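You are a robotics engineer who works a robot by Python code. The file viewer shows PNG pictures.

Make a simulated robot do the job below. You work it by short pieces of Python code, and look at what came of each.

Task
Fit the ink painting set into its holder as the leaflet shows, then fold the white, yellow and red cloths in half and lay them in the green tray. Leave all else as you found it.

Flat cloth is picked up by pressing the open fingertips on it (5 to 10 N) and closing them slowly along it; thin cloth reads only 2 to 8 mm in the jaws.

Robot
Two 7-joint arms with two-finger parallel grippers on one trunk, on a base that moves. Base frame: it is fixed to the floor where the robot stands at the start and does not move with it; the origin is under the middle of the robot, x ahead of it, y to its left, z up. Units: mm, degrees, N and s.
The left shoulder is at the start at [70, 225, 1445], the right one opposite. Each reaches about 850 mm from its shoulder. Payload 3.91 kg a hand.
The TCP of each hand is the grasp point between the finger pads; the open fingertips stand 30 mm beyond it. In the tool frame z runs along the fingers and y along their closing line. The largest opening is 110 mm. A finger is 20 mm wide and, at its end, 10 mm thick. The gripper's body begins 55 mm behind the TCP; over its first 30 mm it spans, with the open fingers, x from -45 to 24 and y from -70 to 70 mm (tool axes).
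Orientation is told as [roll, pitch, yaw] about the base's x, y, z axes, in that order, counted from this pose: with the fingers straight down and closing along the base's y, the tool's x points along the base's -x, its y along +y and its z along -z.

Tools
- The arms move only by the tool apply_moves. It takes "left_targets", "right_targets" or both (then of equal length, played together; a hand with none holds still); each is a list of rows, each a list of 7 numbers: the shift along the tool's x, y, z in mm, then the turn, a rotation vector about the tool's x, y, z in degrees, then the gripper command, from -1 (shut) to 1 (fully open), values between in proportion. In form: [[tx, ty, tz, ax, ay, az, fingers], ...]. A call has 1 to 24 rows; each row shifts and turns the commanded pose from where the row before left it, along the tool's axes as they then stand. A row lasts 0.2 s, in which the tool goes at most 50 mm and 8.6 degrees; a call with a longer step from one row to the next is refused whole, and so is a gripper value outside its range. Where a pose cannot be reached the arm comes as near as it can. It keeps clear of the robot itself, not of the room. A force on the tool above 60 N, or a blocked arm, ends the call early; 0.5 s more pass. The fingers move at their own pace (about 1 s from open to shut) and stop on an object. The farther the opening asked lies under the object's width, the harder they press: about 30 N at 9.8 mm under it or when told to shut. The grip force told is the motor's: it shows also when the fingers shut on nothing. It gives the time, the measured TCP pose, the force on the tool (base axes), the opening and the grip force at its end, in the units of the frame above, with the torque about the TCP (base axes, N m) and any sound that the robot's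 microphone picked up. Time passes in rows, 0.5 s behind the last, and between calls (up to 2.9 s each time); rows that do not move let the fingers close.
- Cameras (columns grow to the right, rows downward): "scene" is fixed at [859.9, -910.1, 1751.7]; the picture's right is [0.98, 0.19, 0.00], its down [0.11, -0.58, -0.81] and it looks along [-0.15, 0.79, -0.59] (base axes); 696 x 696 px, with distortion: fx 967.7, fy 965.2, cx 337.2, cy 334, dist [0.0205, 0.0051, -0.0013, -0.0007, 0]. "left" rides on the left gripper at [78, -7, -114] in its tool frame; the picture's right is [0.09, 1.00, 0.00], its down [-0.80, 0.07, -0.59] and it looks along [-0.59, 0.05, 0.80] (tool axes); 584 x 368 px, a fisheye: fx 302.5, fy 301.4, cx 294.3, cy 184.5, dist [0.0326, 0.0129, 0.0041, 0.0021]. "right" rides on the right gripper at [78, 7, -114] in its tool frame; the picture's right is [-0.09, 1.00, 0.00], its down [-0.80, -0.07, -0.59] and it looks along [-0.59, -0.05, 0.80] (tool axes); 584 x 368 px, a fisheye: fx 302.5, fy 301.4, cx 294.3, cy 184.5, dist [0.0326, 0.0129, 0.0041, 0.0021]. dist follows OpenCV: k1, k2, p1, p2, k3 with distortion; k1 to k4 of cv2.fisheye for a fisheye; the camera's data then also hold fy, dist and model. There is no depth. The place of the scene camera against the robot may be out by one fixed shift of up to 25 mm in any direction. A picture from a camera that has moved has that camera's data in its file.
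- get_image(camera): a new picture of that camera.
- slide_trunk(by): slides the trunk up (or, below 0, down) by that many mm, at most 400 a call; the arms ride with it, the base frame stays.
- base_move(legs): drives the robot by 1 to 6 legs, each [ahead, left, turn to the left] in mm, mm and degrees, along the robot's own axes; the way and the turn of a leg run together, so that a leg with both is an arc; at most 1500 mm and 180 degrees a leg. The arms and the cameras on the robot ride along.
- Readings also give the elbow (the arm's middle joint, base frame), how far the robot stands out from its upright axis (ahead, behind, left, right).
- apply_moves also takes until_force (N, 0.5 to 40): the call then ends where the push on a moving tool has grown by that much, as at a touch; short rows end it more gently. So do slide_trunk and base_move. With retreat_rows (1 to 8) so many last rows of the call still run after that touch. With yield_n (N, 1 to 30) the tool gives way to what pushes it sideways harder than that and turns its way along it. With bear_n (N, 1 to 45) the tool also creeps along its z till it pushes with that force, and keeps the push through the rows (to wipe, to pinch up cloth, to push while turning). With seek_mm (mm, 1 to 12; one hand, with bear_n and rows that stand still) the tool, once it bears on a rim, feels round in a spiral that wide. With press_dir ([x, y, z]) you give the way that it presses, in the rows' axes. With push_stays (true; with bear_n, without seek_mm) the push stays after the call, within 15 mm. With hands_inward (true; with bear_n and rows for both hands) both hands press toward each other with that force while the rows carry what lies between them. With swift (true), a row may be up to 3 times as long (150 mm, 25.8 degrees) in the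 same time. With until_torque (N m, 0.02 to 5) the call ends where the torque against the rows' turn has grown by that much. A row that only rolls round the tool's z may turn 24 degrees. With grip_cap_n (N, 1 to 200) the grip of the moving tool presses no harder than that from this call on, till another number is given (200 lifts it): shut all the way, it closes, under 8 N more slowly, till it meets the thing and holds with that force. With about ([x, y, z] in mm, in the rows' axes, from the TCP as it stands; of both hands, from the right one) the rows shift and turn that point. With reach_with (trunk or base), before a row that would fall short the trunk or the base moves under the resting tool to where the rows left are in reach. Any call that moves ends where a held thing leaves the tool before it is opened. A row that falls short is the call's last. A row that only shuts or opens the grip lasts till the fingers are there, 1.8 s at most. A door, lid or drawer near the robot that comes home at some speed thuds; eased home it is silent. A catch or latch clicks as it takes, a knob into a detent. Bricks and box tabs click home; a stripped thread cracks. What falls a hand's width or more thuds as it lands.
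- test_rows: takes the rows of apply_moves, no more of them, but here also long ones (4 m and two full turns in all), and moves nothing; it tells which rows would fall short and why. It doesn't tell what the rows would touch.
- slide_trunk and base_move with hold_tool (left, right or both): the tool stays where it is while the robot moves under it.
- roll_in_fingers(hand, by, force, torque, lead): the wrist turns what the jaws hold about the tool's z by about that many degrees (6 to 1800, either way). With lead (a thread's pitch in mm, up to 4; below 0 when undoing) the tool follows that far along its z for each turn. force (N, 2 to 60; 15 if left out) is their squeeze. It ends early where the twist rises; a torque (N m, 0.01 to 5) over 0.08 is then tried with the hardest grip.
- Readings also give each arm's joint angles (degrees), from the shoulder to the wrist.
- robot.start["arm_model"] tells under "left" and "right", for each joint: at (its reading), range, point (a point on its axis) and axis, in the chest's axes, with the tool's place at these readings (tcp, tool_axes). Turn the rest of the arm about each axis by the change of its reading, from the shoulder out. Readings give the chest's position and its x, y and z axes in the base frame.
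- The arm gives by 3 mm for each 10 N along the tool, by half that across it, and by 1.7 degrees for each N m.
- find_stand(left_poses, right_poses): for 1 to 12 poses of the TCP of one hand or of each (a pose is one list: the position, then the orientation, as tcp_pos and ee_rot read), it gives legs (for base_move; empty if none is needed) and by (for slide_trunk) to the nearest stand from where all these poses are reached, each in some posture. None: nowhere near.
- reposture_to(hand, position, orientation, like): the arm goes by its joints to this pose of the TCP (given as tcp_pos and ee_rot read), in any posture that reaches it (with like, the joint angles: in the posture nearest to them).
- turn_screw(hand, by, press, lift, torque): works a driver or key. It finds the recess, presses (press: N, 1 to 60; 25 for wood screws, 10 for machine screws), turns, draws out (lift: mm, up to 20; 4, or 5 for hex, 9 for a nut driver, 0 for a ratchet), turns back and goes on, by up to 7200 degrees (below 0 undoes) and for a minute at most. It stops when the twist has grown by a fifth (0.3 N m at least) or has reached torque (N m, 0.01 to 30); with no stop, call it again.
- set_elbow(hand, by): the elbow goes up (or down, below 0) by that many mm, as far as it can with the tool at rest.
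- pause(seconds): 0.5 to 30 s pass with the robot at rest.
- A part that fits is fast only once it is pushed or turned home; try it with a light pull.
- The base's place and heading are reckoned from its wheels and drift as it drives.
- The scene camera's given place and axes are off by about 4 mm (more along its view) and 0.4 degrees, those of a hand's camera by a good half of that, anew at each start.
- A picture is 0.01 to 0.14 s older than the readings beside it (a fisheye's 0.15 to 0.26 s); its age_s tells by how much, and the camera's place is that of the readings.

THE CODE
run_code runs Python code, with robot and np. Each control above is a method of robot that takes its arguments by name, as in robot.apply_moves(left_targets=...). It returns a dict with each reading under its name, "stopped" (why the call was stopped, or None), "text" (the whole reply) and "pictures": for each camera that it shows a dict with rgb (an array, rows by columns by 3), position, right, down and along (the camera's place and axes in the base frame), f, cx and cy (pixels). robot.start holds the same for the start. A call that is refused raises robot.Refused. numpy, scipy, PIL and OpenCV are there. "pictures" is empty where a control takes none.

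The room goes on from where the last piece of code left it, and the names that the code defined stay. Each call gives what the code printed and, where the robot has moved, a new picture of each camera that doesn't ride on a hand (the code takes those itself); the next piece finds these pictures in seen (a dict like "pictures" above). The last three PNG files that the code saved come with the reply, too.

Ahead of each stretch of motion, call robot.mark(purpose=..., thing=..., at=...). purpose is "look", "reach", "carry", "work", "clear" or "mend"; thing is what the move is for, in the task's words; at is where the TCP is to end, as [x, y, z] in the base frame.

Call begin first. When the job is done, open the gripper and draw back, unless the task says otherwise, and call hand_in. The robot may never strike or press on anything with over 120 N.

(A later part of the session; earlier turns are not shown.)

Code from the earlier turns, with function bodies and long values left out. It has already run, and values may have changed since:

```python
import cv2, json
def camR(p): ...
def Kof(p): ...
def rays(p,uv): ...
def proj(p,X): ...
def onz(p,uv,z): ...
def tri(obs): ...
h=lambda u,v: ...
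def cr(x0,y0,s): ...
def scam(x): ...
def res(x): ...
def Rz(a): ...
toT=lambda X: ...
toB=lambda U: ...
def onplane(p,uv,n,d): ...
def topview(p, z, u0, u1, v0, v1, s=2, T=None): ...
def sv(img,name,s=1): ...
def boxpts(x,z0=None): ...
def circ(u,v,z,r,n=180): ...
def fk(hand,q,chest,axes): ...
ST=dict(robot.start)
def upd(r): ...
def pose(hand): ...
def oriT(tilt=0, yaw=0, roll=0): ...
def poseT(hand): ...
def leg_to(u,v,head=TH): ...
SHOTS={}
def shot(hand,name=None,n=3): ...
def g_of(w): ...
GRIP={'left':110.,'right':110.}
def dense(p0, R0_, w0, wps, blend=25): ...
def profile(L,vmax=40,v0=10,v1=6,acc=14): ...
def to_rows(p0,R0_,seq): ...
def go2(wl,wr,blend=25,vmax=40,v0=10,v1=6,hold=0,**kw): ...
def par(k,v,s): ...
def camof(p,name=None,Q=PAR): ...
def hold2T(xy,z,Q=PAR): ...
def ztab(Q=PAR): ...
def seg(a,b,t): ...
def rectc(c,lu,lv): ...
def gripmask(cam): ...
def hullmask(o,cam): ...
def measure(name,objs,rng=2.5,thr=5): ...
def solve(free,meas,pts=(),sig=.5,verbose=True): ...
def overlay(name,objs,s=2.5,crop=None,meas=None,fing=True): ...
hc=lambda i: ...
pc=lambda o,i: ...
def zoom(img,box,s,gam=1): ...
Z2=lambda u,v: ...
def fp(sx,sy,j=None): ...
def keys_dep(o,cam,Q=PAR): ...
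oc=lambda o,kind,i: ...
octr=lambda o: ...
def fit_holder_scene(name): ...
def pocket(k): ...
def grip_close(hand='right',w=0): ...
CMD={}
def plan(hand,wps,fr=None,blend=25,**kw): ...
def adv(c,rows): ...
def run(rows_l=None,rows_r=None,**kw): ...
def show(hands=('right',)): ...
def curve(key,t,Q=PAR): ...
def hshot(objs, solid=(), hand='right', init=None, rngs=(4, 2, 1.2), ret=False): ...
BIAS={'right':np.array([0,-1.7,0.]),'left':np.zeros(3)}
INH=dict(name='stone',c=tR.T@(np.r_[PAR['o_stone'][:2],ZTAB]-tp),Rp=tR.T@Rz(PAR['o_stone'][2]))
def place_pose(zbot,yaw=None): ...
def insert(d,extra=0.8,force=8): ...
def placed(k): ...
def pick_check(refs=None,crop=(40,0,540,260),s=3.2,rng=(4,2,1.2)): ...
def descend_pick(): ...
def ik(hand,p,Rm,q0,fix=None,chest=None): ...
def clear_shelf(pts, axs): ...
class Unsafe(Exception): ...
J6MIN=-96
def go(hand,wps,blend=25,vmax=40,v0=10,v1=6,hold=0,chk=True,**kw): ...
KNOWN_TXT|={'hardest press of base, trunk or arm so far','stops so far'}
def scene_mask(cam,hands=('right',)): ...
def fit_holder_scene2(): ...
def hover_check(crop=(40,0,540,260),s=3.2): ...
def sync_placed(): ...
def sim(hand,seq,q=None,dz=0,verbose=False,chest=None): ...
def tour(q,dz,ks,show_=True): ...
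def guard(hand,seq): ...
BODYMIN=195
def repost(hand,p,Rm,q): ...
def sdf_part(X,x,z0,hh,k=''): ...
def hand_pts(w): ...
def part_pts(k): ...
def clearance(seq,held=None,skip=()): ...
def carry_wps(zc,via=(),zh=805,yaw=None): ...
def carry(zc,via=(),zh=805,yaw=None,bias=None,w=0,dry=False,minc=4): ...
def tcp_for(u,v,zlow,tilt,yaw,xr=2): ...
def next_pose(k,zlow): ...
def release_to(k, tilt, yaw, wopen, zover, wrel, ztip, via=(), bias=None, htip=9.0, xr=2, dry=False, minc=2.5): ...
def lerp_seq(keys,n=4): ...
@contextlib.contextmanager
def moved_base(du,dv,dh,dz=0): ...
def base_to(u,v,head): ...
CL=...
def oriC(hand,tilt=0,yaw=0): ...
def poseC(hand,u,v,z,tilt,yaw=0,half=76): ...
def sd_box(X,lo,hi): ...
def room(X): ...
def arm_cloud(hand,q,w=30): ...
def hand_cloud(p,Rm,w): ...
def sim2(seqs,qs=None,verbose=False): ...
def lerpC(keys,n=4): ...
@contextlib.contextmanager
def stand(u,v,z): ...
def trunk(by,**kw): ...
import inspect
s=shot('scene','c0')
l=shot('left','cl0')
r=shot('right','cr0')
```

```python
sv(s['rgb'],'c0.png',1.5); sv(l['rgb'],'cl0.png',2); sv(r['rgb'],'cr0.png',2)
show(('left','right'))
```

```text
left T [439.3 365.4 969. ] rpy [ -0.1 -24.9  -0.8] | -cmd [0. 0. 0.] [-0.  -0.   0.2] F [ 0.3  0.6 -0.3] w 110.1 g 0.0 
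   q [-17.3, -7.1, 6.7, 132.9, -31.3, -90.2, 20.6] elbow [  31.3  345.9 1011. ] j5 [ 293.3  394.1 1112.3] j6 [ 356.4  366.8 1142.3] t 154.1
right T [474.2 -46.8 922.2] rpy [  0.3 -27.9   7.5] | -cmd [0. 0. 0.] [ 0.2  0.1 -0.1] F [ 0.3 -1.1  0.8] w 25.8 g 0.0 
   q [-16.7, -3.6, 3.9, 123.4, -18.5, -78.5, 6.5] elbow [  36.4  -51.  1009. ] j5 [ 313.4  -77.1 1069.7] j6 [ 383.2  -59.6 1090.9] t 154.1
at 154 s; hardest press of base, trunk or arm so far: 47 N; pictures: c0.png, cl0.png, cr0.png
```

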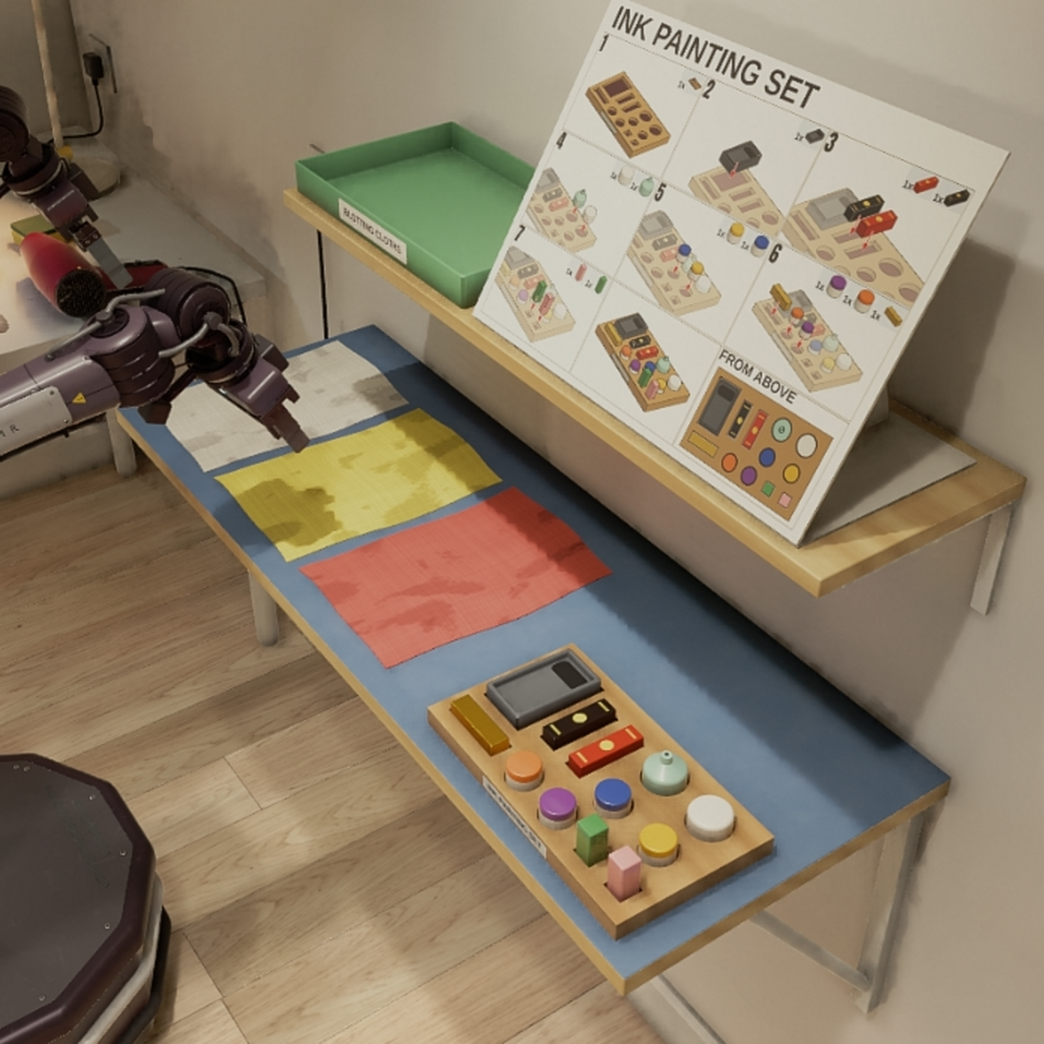

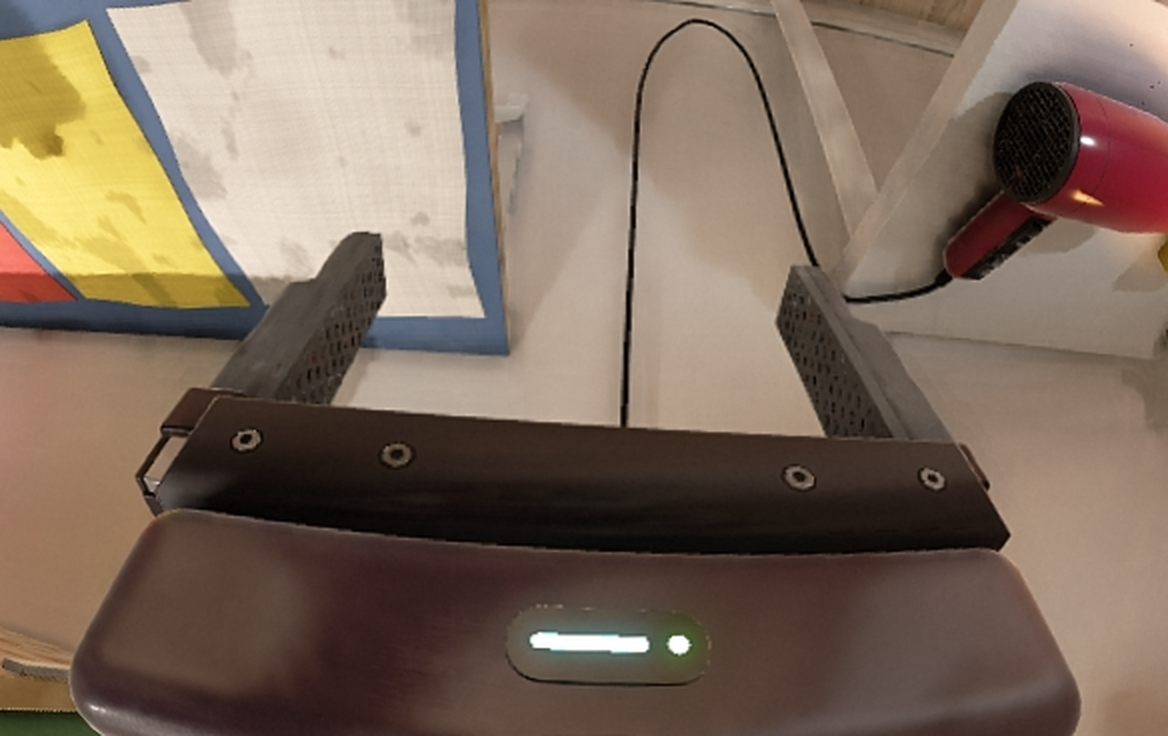

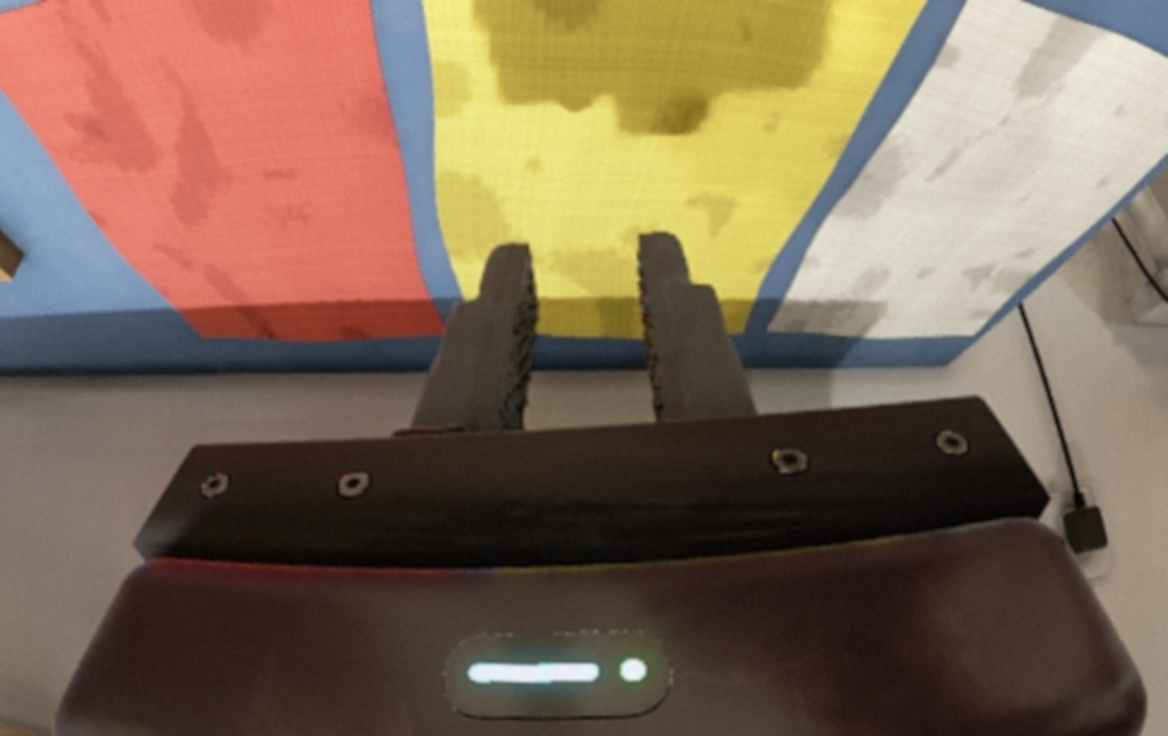

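```python
u0,u1,v0,v1=400,790,-340,340
ims=[]
for nm in ('c0','cl0','cr0'):
    im=topview(camof(SHOTS[nm],nm),781.4,u0,u1,v0,v1,s=1.6).copy()
    for k in CL:
        pts=np.array([[(v1-p[1])*1.6,(u1-p[0])*1.6] for p in CL[k]])
        for p in pts: cv2.drawMarker(im,tuple(np.round(p).astype(int)),(0,255,255),cv2.MARKER_CROSS,14,1)
    ims.append(im)
for i,im in enumerate(ims): sv(im,'tv%d.png'%i)
```

```text
at 154 s; hardest press of base, trunk or arm so far: 47 N; pictures: tv0.png, tv1.png, tv2.png
```

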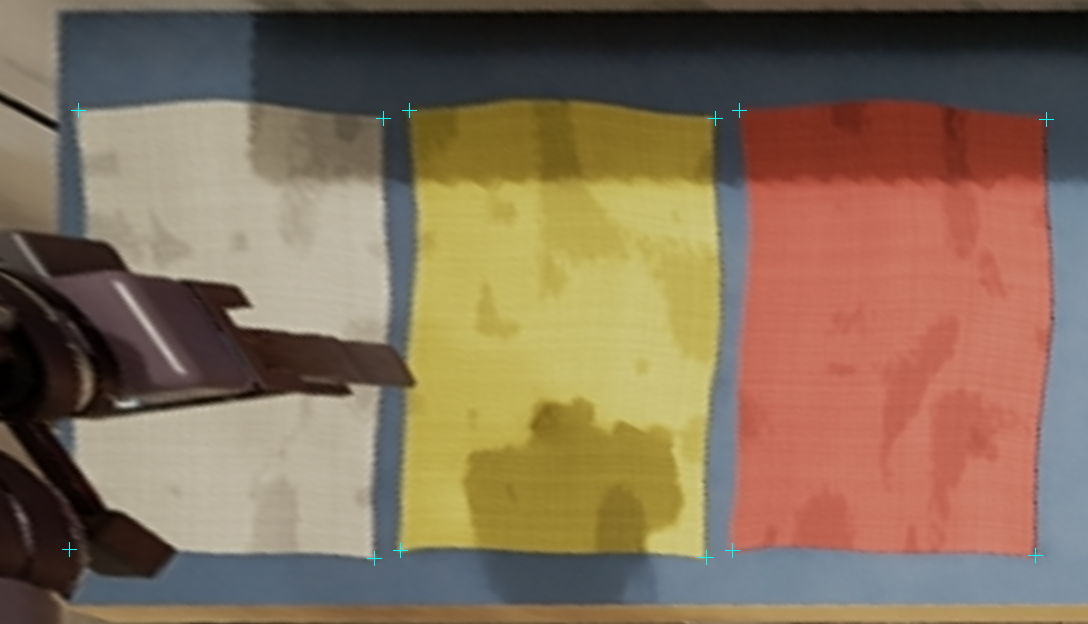

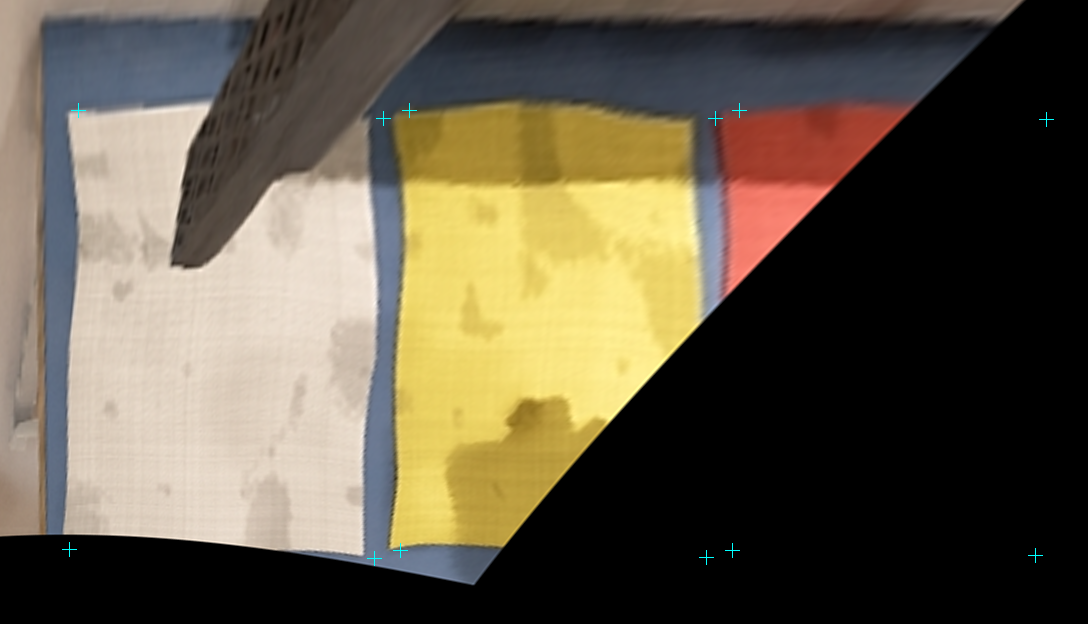

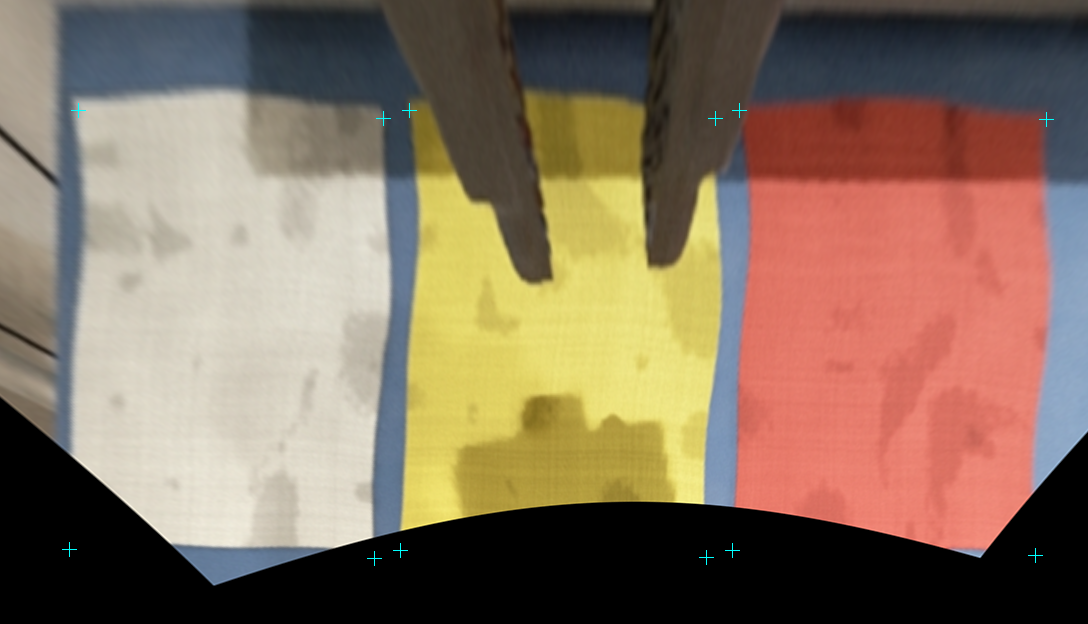

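```python
def plan2(wl,wr,blend=25,vmax=40,v0=10,v1=6):
    L=max(plan('left',wl)[2],plan('right',wr)[2]); fr=profile(L,vmax,v0,v1)
    return {'left':plan('left',wl,fr,blend)[1],'right':plan('right',wr,fr,blend)[1]}
def wC(keys,yaw=0,half=76):
    # keys: (u,v,z,tilt,w)
    return [[(*poseC(hd,k[0],k[1],k[2],k[3],yaw,half),k[4]) for k in keys] for hd in ('left','right')]
wl,wr=wC([(565,199,850,16,50),(584,199,806,0,50)],yaw=-1.5)
sq=plan2(wl,wr,blend=40); print(len(sq['left']))
qs,worst,Qs=sim2(sq,verbose=True)
print(J6MIN,BODYMIN)
```

```text
18
0 [-16.2  -7.2   6.7 131.6 -31.9 -90.3  19.1] [-15.7  -2.6   2.9 122.3 -18.7 -78.7   6.2]
1 [-15.   -7.    6.4 129.9 -33.2 -90.3  16.7] [-14.4  -1.4   1.4 121.1 -19.7 -79.2   5.2]
2 [-12.9  -6.6   5.8 127.2 -35.4 -90.3  12.8] [-12.3   0.3  -1.  119.  -21.2 -80.1   3.5]
3 [-10.7  -6.    5.1 124.2 -37.7 -90.3   8.9] [ -9.8   1.7  -3.5 116.7 -23.  -81.    1.6]
4 [ -8.5  -5.4   4.4 121.1 -39.9 -90.3   5.1] [ -7.2   2.7  -5.9 114.2 -24.8 -82.   -0.5]
5 [ -6.1  -4.7   3.5 117.9 -42.2 -90.2   1.5] [ -4.4   3.5  -8.3 111.5 -26.7 -82.9  -2.7]
6 [ -3.7  -3.8   2.5 114.5 -44.5 -90.   -2. ] [ -1.5   3.9 -10.7 108.6 -28.6 -83.7  -5. ]
7 [ -1.2  -2.9   1.2 111.  -46.7 -89.7  -5.4] [  1.4   4.1 -13.1 105.6 -30.4 -84.4  -7.4]
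8 [  1.3  -1.9  -0.2 107.4 -48.8 -89.3  -8.6] [  4.4   4.1 -15.4 102.4 -32.3 -85.1  -9.8]
9 [  4.   -0.7  -1.9 103.7 -50.8 -88.7 -11.7] [  7.5   3.9 -17.7  98.9 -34.1 -85.6 -12.3]
10 [  6.9   0.6  -3.9  99.8 -52.7 -87.9 -14.7] [ 10.6   3.5 -20.1  95.3 -35.8 -86.  -14.9]
11 [  9.9   1.9  -6.3  95.7 -54.4 -86.8 -17.7] [ 13.8   3.  -22.5  91.5 -37.5 -86.2 -17.5]
12 [ 13.    3.4  -9.2  91.5 -55.8 -85.4 -20.6] [ 17.1   2.4 -24.9  87.3 -39.1 -86.  -20.2]
13 [ 16.7   4.2 -11.5  85.9 -56.7 -84.  -23.7] [ 20.2   0.2 -24.5  81.1 -40.6 -86.3 -23.4]
14 [ 21.4   0.1  -7.7  75.9 -57.6 -87.5 -26.6] [ 23.7  -4.  -19.9  72.1 -41.3 -87.9 -26.7]
15 [ 25.6  -1.4  -6.2  67.5 -56.8 -88.6 -28.7] [ 27.1  -6.2 -17.2  64.4 -41.1 -88.3 -29. ]
16 [ 28.5  -2.   -5.7  61.8 -55.8 -88.8 -30.1] [ 29.6  -7.3 -15.7  59.2 -40.6 -88.2 -30.4]
17 [ 29.7  -2.1  -5.6  59.5 -55.3 -88.8 -30.6] [ 30.6  -7.7 -15.2  57.1 -40.3 -88.1 -31. ]
    left {'j1': (-16, 29), 'j2': (-7, 4), 'j3': (-11, 6), 'j4': (59, 131), 'j5': (-57, -31), 'j6': (-90, -84), 'j7': (-30, 19)}
    right {'j1': (-15, 30), 'j2': (-7, 4), 'j3': (-24, 2), 'j4': (57, 122), 'j5': (-41, -18), 'j6': (-88, -78), 'j7': (-30, 6)}
    body 189 err 0 {'shelf': (15, 'r', 15), 'trayF': (35, 'r', 15), 'trayL': (36, 'r', 15), 'arms': (58, '', 17), 'wall': (124, 'l', 17)}
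-96 195
at 154 s; hardest press of base, trunk or arm so far: 47 N; pictures: none, as the robot has not moved
```

```python
wl,wr=wC([(562,199,842,20,50),(584,199,802,0,50)],yaw=-1.5)
sq=plan2(wl,wr,blend=40); qs,worst,Qs=sim2(sq)
assert worst['shelf'][0]>=15
robot.mark(purpose='reach',thing='white cloth',at=toB(wr[-1][0]).tolist())
r=go2(wl,wr,blend=40,hold=2)
print(r['stopped']); show(('left','right'))
l=shot('left','cl1'); r_=shot('right','cr1'); s=shot('scene','c1')
sv(l['rgb'],'cl1.png',2); sv(r_['rgb'],'cr1.png',2)
```

```text
left {'j1': (-16, 31), 'j2': (-7, 12), 'j3': (-19, 6), 'j4': (57, 131), 'j5': (-60, -31), 'j6': (-90, -76), 'j7': (-26, 19)}
    right {'j1': (-15, 31), 'j2': (-7, 9), 'j3': (-33, 2), 'j4': (56, 122), 'j5': (-41, -18), 'j6': (-87, -78), 'j7': (-29, 6)}
    body 191 err 0 {'shelf': (19, 'r', 16), 'trayF': (39, 'r', 16), 'trayL': (40, 'r', 16), 'arms': (58, '', 18), 'wall': (124, 'l', 18)}
None
left T [586.6 277.1 832. ] rpy [  0.1   0.1 -91.4] | -cmd [0.6 2.1 0. ] [ 0.1 -0.1  0.1] F [-1.9  0.4  1.4] w 51.0 g 0.1 
   q [29.7, -1.5, -6.3, 59.6, -58.9, -88.0, -26.6] elbow [ 266.7  373.5 1051. ] j5 [ 551.7  344.3 1025.8] j6 [ 583.7  276.5 1023.2] t 158.4
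right T [582.  125.7 832.6] rpy [ 0.  -0.2 88.5] | -cmd [0.  2.7 0.6] [ 0.2 -0.   0. ] F [1.  0.3 1.4] w 49.8 g 0.0 
   q [29.7, -7.5, -15.2, 58.3, -41.5, -88.1, -29.9] elbow [ 266.9  -22.6 1053. ] j5 [ 540.5   60.9 1026. ] j6 [ 579.4  124.9 1023.7] t 158.4
at 158 s; hardest press of base, trunk or arm so far: 47 N; pictures: scene, cl1.png, cr1.png
```

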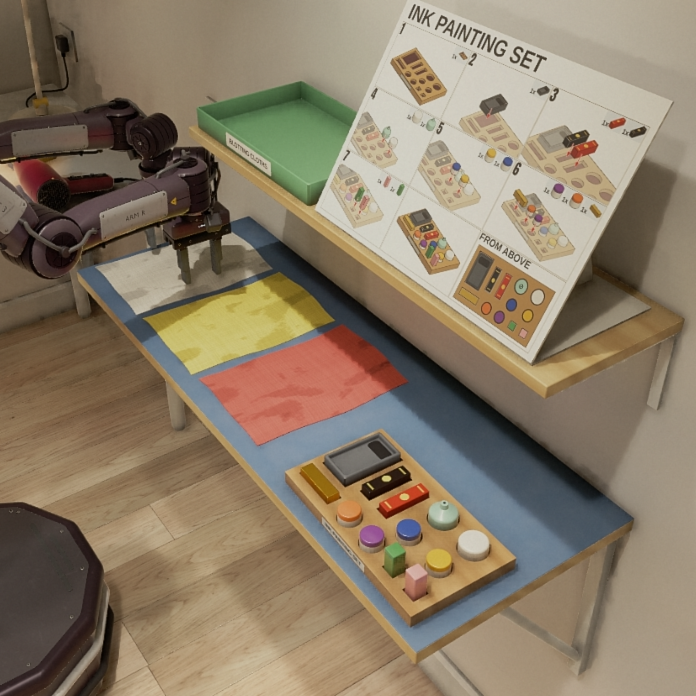

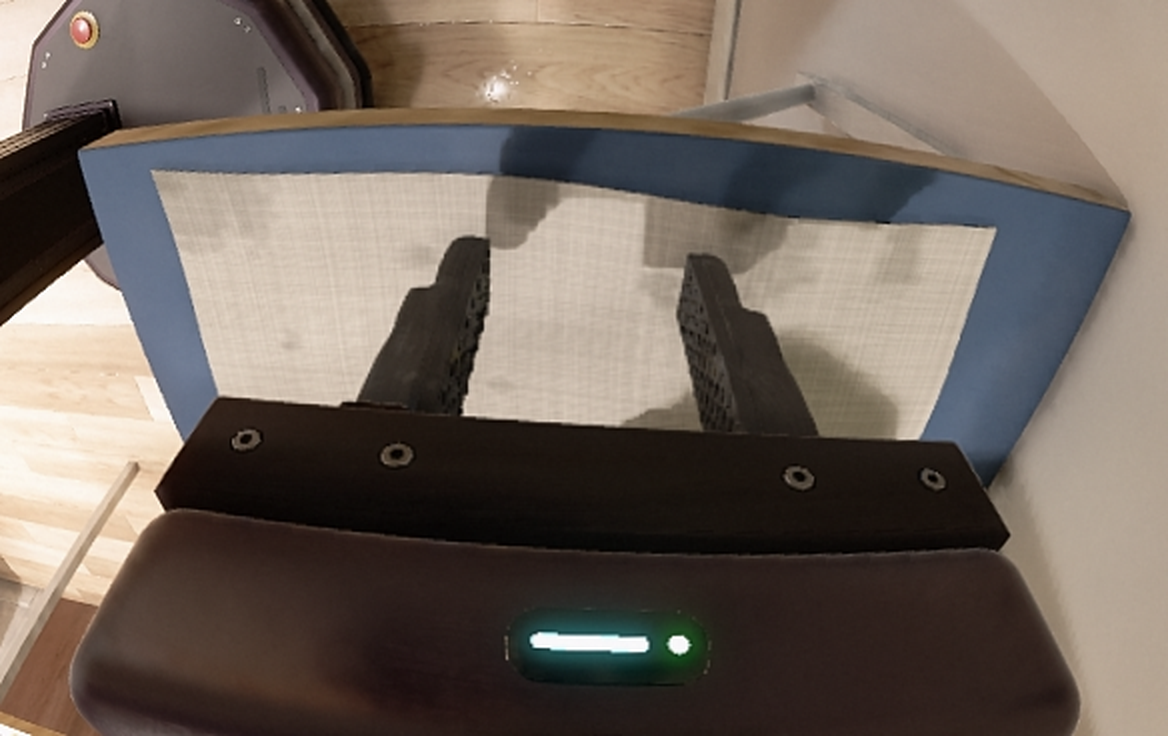

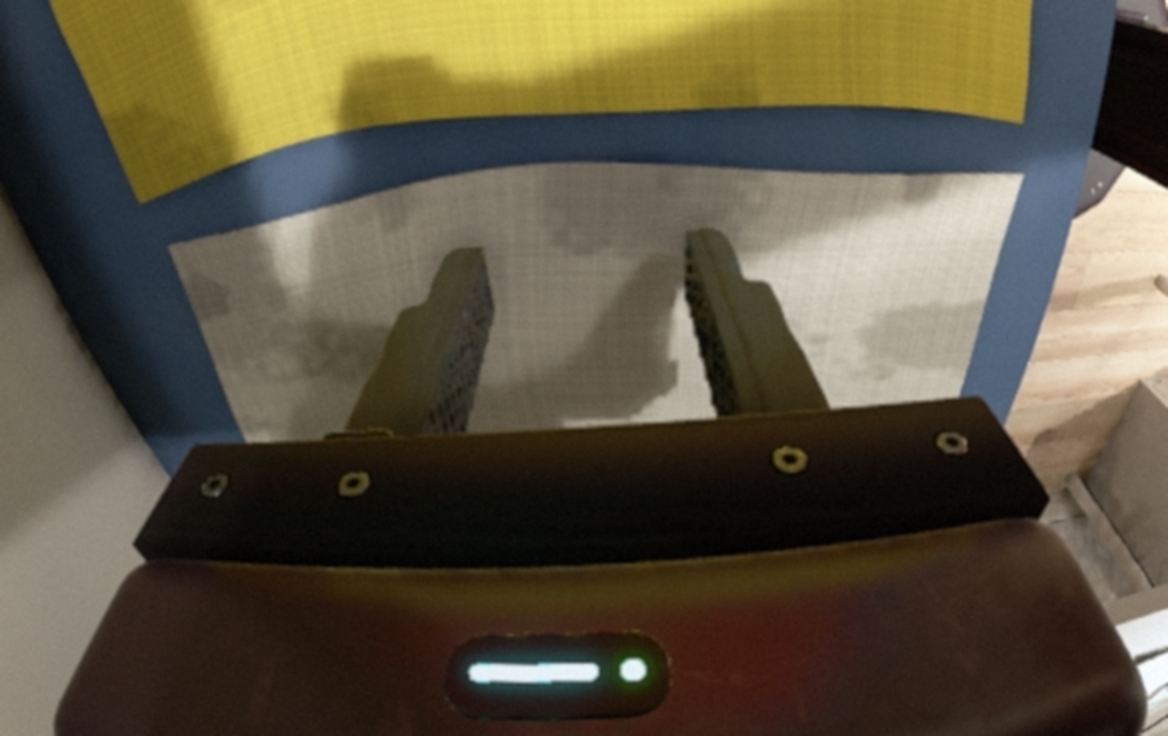

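```python
def meas(nm,px,z=781.4):
    c=camof(SHOTS[nm],nm); return toT(onz(c,np.array(px,float)/2-.25,z))
A=meas('cl1',[[151,170],[996,227],[570,181],[79,151],[1131,213]]); print('left corners/mid edge/table corners\n',A,'mid',(A[0]+A[1])/2,'len',np.linalg.norm(A[0]-A[1]))
B=meas('cr1',[[1022,174],[169,245],[590,162],[1023,122],[143,203]]); print('right\n',B,'mid',(B[0]+B[1])/2,'len',np.linalg.norm(B[0]-B[1]))
for nm,hd in (('cl1','left'),('cr1','right')):
    c=camof(SHOTS[nm],nm); tp,tR=c['tcp']; w=SHOTS[nm]['w']
    P=np.array([[x,s_*w/2,30] for s_ in (-1,1) for x in (-10,10)]+[[0,0,30],[0,0,50]])
    print(hd,(proj(c,tp+P@tR.T)+.25)*2)
c=camof(SHOTS['c1'],'c1'); im=SHOTS['c1']['rgb']
box=(130,190,260,310); z_=zoom(im,box,7,.7).copy()
for hd in ('left','right'):
    tp,tR=pose(hd); w=ST[hd+'_gripper_width']
    P=np.array([[x,s_*(w/2+d),30] for s_ in (-1,1) for x in (-10,10) for d in (0,10)])
    for p in proj(c,tp+P@tR.T): cv2.circle(z_,(int((p[0]+.5-box[0])*7),int((p[1]+.5-box[1])*7)),2,(0,255,255),-1)
sv(z_,'z.png')
```

```text
left corners/mid edge/table corners
 [[448.2 300.5 781.4]
 [722.7 296.2 781.4]
 [582.3 295.1 781.4]
 [419.1 309.4 781.4]
 [784.3 311.9 781.4]] mid [585.5 298.3 781.4] len 274.5415674042613
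right
 [[443.6 113.  781.4]
 [716.8 106.8 781.4]
 [577.3 104.  781.4]
 [446.9  96.3 781.4]
 [720.1  90.6 781.4]] mid [580.2 109.9 781.4] len 273.2689913323986
left [[485.7 297.2]
 [485.7 230.1]
 [670.6 310.3]
 [682.5 245.1]
 [581.6 270.9]
 [581.9 240.2]]
right [[492.2 311.2]
 [478.8 243.6]
 [679.2 297.1]
 [678.3 227.3]
 [581.4 270.1]
 [582.2 238.3]]
at 158 s; hardest press of base, trunk or arm so far: 47 N; pictures: z.png
```

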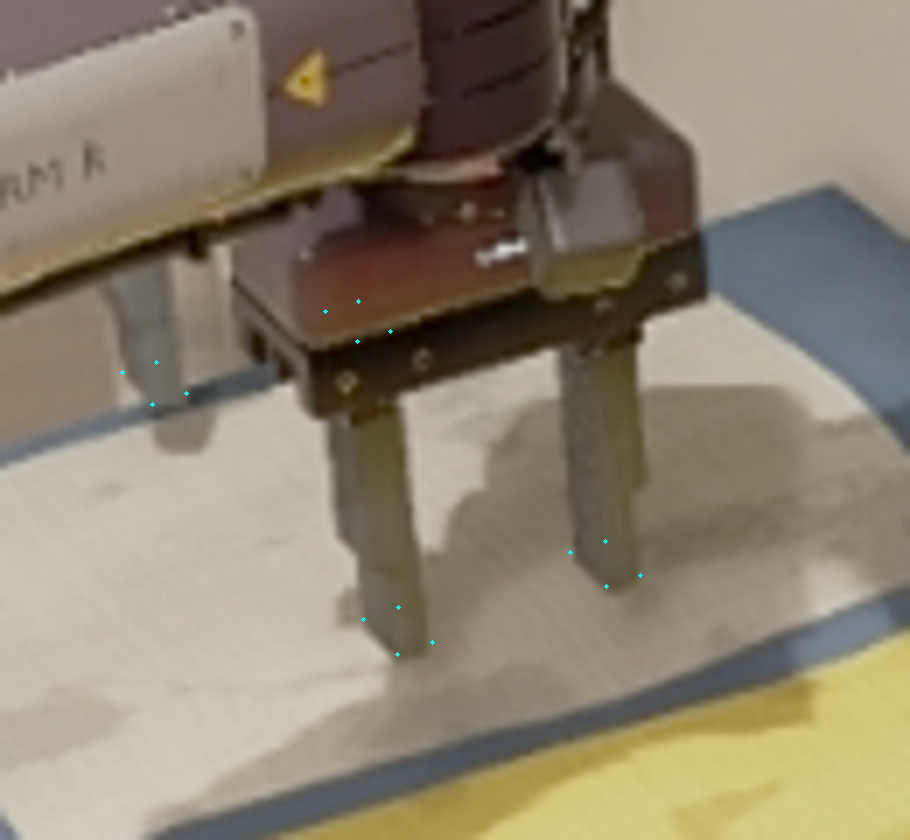

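```python
def tgt(hd,u,v,z,tilt=0,yaw=-1.5):
    Rm=oriC(hd,tilt,yaw); return np.array([u,v,z])-Rm@[0,0,30],Rm
pl,Rl=tgt('left',584.6,274.5,784); pr,Rr_=tgt('right',582,122,784)
robot.mark(purpose='reach',thing='white cloth',at=toB(pr).tolist())
r=go2([(pl,Rl,50)],[(pr,Rr_,50)],v0=8,v1=4,vmax=12)
print(r['stopped']); show(('left','right'))
def pinch(w0=50,f=8):
    ws=[w0]*5+list(np.arange(w0-5,-1,-5))+[0,0]
    rows=[[0,0,0,0,0,0,g_of(w)] for w in ws]
    r=run(rows,[list(x) for x in rows],bear_n=f); print(r['stopped']); return r
robot.mark(purpose='work',thing='white cloth',at=toB(pr-[0,0,3]).tolist())
r=pinch(); print(r['text']); show(('left','right'))
l=shot('left','cl2'); r_=shot('right','cr2')
sv(l['rgb'],'cl2.png',2); sv(r_['rgb'],'cr2.png',2)
```

```text
None
left T [585.5 276.9 813.7] rpy [  0.1   0.1 -91.5] | -cmd [ 0.9  2.4 -0.3] [ 0.1 -0.1 -0. ] F [-1.   1.7  3.2] w 51.0 g 0.0 
   q [30.0, 0.5, -10.4, 57.2, -56.0, -83.5, -27.2] elbow [ 267.6  381.3 1051. ] j5 [ 550.4  343.6 1013.8] j6 [ 582.8  276.5 1005.3] t 159.5
right T [582.2 124.  814.1] rpy [ 0.  -0.2 88.5] | -cmd [0.2 2.  0.1] [ 0.2 -0.   0. ] F [ 0.8 -0.7  1.3] w 49.8 g 0.0 
   q [30.3, -6.3, -17.6, 55.3, -39.9, -84.3, -30.1] elbow [ 269.6  -28.3 1054. ] j5 [ 540.2   59.9 1012.9] j6 [ 579.3  123.6 1005.8] t 159.5
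  rebased left [ 1.3  1.6 -2.4]
  rebased right [ 2.   2.4 -2.1]
None
time_s: 168.8
left_tcp_pos: [206.2, 614.0, 811.6]
left_ee_rot: [0.2, 0.2, -45.1]
left_ft_force: [-0.9, -1.0, 7.5]
left_mean force: [-2.42, -0.77, 7.62]
left_moment: [-0.39, 0.08, -0.12]
left_gripper_width: 2.7
left_grip_force: 13.4
left_joint angles: [30.3, 0.7, -11.3, 56.4, -55.2, -82.6, -27.3]
left_elbow: [-90.0, 459.0, 1052.0]
right_tcp_pos: [314.4, 507.6, 811.9]
right_ee_rot: [-0.1, 0.0, 134.6]
right_ft_force: [2.0, 0.3, 8.1]
right_mean force: [1.24, 0.35, 7.63]
right_moment: [0.56, 0.19, -0.09]
right_gripper_width: 2.7
right_grip_force: 13.4
right_joint angles: [31.2, -6.2, -18.3, 53.6, -39.1, -83.4, -30.3]
right_elbow: [210.0, 178.0, 1057.0]
left joints allow a turn about the tool's z of: [240.0, -190.0]
right joints allow a turn about the tool's z of: [70.0, -250.0]
trunk travel left (down, up): [-796.0, 144.0]
robot x, y, heading: [-93.2, 131.8, 46.2]
stands out: [610.0, 260.0, 280.0, 280.0]
chest position: [-88.2, 134.7, 1301.0]
chest axes: [[0.6883, 0.7254, -0.0032], [-0.7254, 0.6883, -0.0002], [0.0021, 0.0025, 1.0]]
hardest press of base, trunk or arm so far: 47 N
stops so far: 1
left T [585.9 276.1 811.6] rpy [  0.2   0.2 -91.3] | -cmd [0. 0. 0.] [ 0.2 -0.2  0.2] F [-1.3 -0.   7.5] w 2.7 g 13.4 
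   q [30.3, 0.7, -11.3, 56.4, -55.2, -82.6, -27.3] elbow [ 269.   382.7 1052. ] j5 [ 549.8  341.9 1012.5] j6 [ 582.3  275.  1002.8] t 168.8
right T [584.  124.4 811.9] rpy [-0.1  0.  88.4] | -cmd [0. 0. 0.] [-0.  -0.1 -0.1] F [ 1.6 -1.2  8.1] w 2.7 g 13.4 
   q [31.2, -6.2, -18.3, 53.6, -39.1, -83.4, -30.3] elbow [ 273.8  -28.4 1057. ] j5 [ 541.7   60.9 1011.8] j6 [ 581.2  124.2 1003.2] t 168.8
at 169 s; hardest press of base, trunk or arm so far: 47 N; pictures: scene, cl2.png, cr2.png
```

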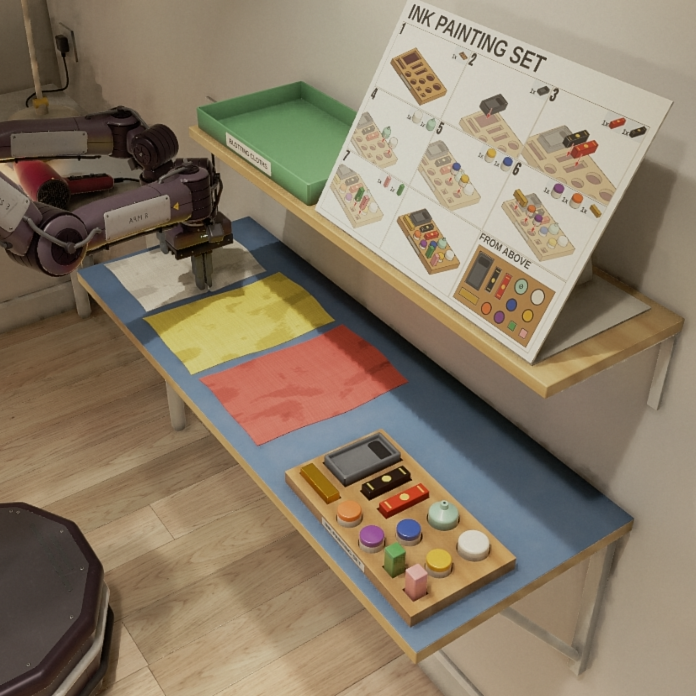

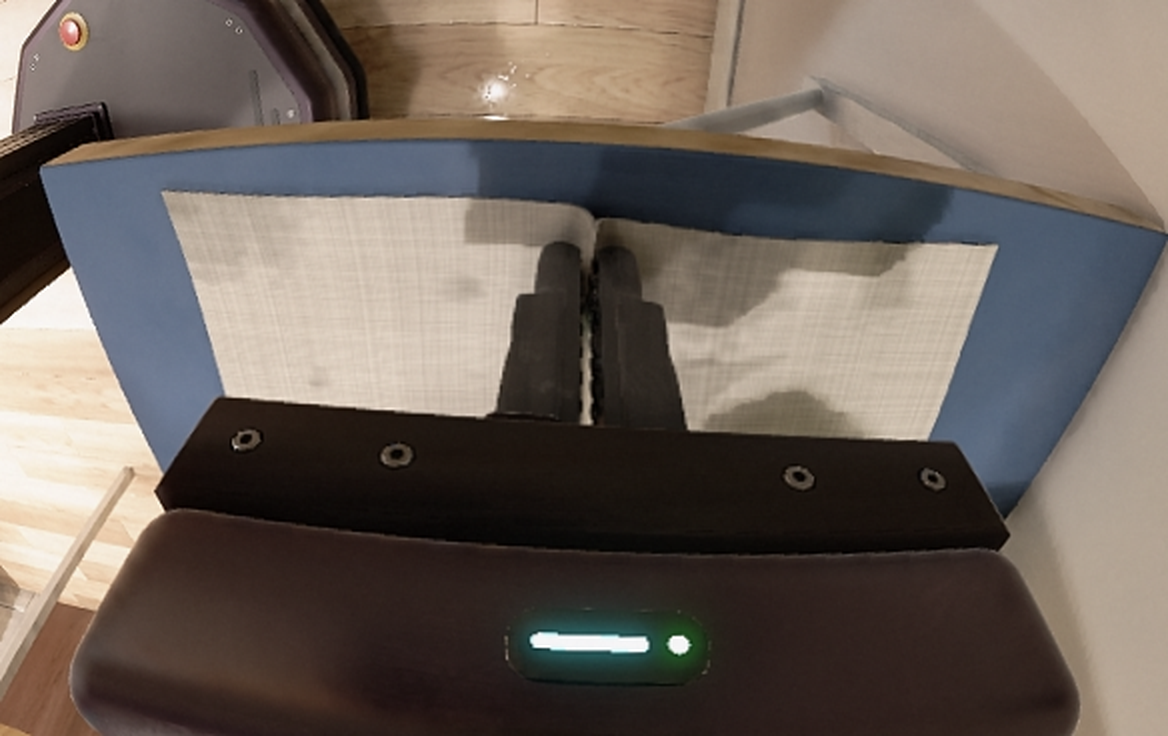

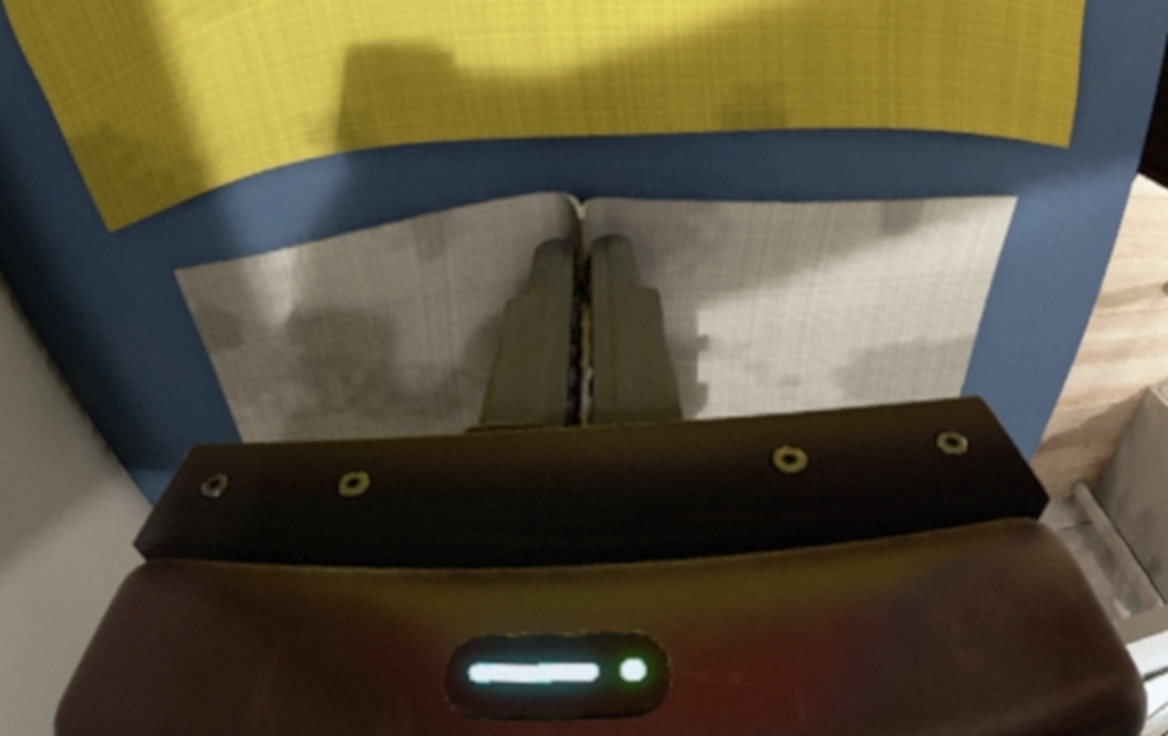

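```python
A=meas('cl2',[[162,191],[998,245]]); B=meas('cr2',[[1016,196],[175,270]])
print(A,poseT('left')[0],A[:,0]-poseT('left')[0][0]); print(B,poseT('right')[0],B[:,0]-poseT('right')[0][0])
def tips():
    return {hd:CMD[hd][0]+CMD[hd][1]@[0,0,30] for hd in CMD}
print(tips())
def wK(keys,half,yaw0=None):
    # keys: (u,v,z,tilt,yaw,w)
    return [[(*poseC(hd,k[0],k[1],k[2],k[3],k[4],half),k[5]) for k in keys] for hd in ('left','right')]
t=tips(); mid=(t['left']+t['right'])/2; half=np.linalg.norm(t['left']-t['right'])/2; print(mid,half)
keys=[(584,mid[1],800,3,-1,0),(575,mid[1],850,22,-.5,0),(562,mid[1],930,38,0,0),(515,mid[1]-20,1010,42,0,0)]
wl,wr=wK(keys,half)
sq=plan2(wl,wr,blend=30,vmax=30,v0=6,v1=8); print(len(sq['left'])); qs,worst,Qs=sim2(sq,verbose=True)
```

```text
[[466.3 299.  781.4]
 [708.1 296.5 781.4]] [585.9 276.1 811.6] [-119.6  122.2]
[[462.8 110.6 781.4]
 [702.1 106.4 781.4]] [584.  124.4 811.9] [-121.2  118.2]
{'right': array([584. , 124.4, 781.9]), 'left': array([585.9, 276.1, 781.6])}
[584.9 200.3 781.8] 75.87537479314351
13
0 [ 30.1   0.7 -10.9  57.4 -55.6 -82.9 -27.1] [ 30.9  -6.  -18.4  54.9 -39.4 -83.6 -30.1]
1 [ 27.1   1.  -10.2  64.5 -57.4 -84.1 -24.9] [ 27.9  -4.9 -19.4  62.1 -40.7 -84.8 -28.5]
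2 [ 23.    3.5 -12.6  73.4 -57.3 -82.4 -22.5] [ 24.6  -1.9 -23.   70.6 -40.5 -83.8 -25.9]
3 [ 19.7   7.  -16.1  81.3 -55.6 -79.9 -20.2] [ 22.2   1.8 -27.3  78.  -39.2 -82.3 -23.2]
4 [ 17.3  11.5 -20.1  88.7 -52.5 -77.2 -18. ] [ 21.    6.2 -32.1  84.7 -37.  -80.6 -20.4]
5 [ 15.5  16.3 -23.9  96.1 -48.9 -75.4 -16. ] [ 20.7  10.9 -36.8  91.5 -34.4 -79.8 -17.6]
6 [ 14.5  21.3 -27.4 103.3 -44.9 -74.5 -13.9] [ 21.4  15.6 -41.5  98.1 -31.5 -79.8 -14.8]
7 [ 14.7  27.2 -31.9 109.9 -39.6 -73.8 -11.8] [ 23.6  20.7 -47.  104.3 -28.2 -80.  -11.7]
8 [ 14.3  29.5 -33.1 115.5 -38.1 -75.7 -10.5] [ 24.   23.5 -48.5 110.  -27.2 -82.  -10.2]
9 [ 11.7  27.  -29.9 120.3 -40.7 -80.  -10.9] [ 21.3  23.7 -45.6 115.6 -28.5 -85.5 -11.2]
10 [  9.5  24.  -27.5 124.5 -42.4 -84.2 -12.3] [ 18.8  23.5 -42.8 120.6 -29.3 -88.7 -12.7]
11 [  8.2  22.  -26.4 127.2 -43.  -86.9 -13.5] [ 17.2  23.2 -41.2 123.8 -29.6 -90.7 -13.9]
12 [  7.7  21.2 -26.  128.4 -43.1 -88.1 -14.1] [ 16.5  23.  -40.4 125.2 -29.7 -91.6 -14.5]
    left {'j1': (7, 30), 'j2': (0, 29), 'j3': (-33, -10), 'j4': (57, 128), 'j5': (-57, -38), 'j6': (-88, -73), 'j7': (-27, -10)}
    right {'j1': (16, 30), 'j2': (-6, 23), 'j3': (-48, -18), 'j4': (54, 125), 'j5': (-40, -27), 'j6': (-91, -79), 'j7': (-30, -10)}
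    body 273 err 0 {'shelf': (23, 'r', 1), 'trayF': (42, 'r', 1), 'trayL': (43, 'r', 1), 'arms': (58, '', 12), 'wall': (126, 'l', 0)}
at 169 s; hardest press of base, trunk or arm so far: 47 N; pictures: none, as the robot has not moved
```

```python
robot.mark(purpose='work',thing='white cloth',at=toB(wr[-1][0]).tolist())
r=go2(wl,wr,blend=30,vmax=26,v0=5,v1=6,hold=2)
print(r['stopped']); show(('left','right'))
l=shot('left','cl3'); r_=shot('right','cr3'); s=shot('scene','c3')
sv(l['rgb'],'cl3.png',2); sv(r_['rgb'],'cr3.png',2); sv(zoom(s['rgb'],(40,60,340,360),3,.8),'z.png')
```

```text
rebased right [-1.5 -0.7 -3.7]
None
left T [ 494.5  256.4 1028.8] rpy [ 41.8  -0.1 -90. ] | -cmd [-0.4  0.3 -3.5] [-0.1  0.2 -0. ] F [-1.3  0.6  2.1] w 2.7 g 12.8 
   q [7.3, 22.3, -26.8, 128.8, -41.3, -87.6, -14.6] elbow [ 153.1  487.6 1025. ] j5 [ 348.7  328.9 1160.7] j6 [ 364.8  256.4 1171.2] t 172.3
right T [ 493.4  103.7 1028.6] rpy [-41.8   0.1  90.1] | -cmd [0. 0. 0.] [-0.1  0.2  0.1] F [-0.2  0.9  1.7] w 2.7 g 13.8 
   q [16.4, 24.0, -41.4, 125.7, -28.8, -91.5, -14.4] elbow [ 197.1 -178.1 1037. ] j5 [ 351.2   31.2 1157.2] j6 [ 363.5  103.9 1171.1] t 172.3
at 173 s; hardest press of base, trunk or arm so far: 47 N; pictures: scene, cl3.png, cr3.png, z.png
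```

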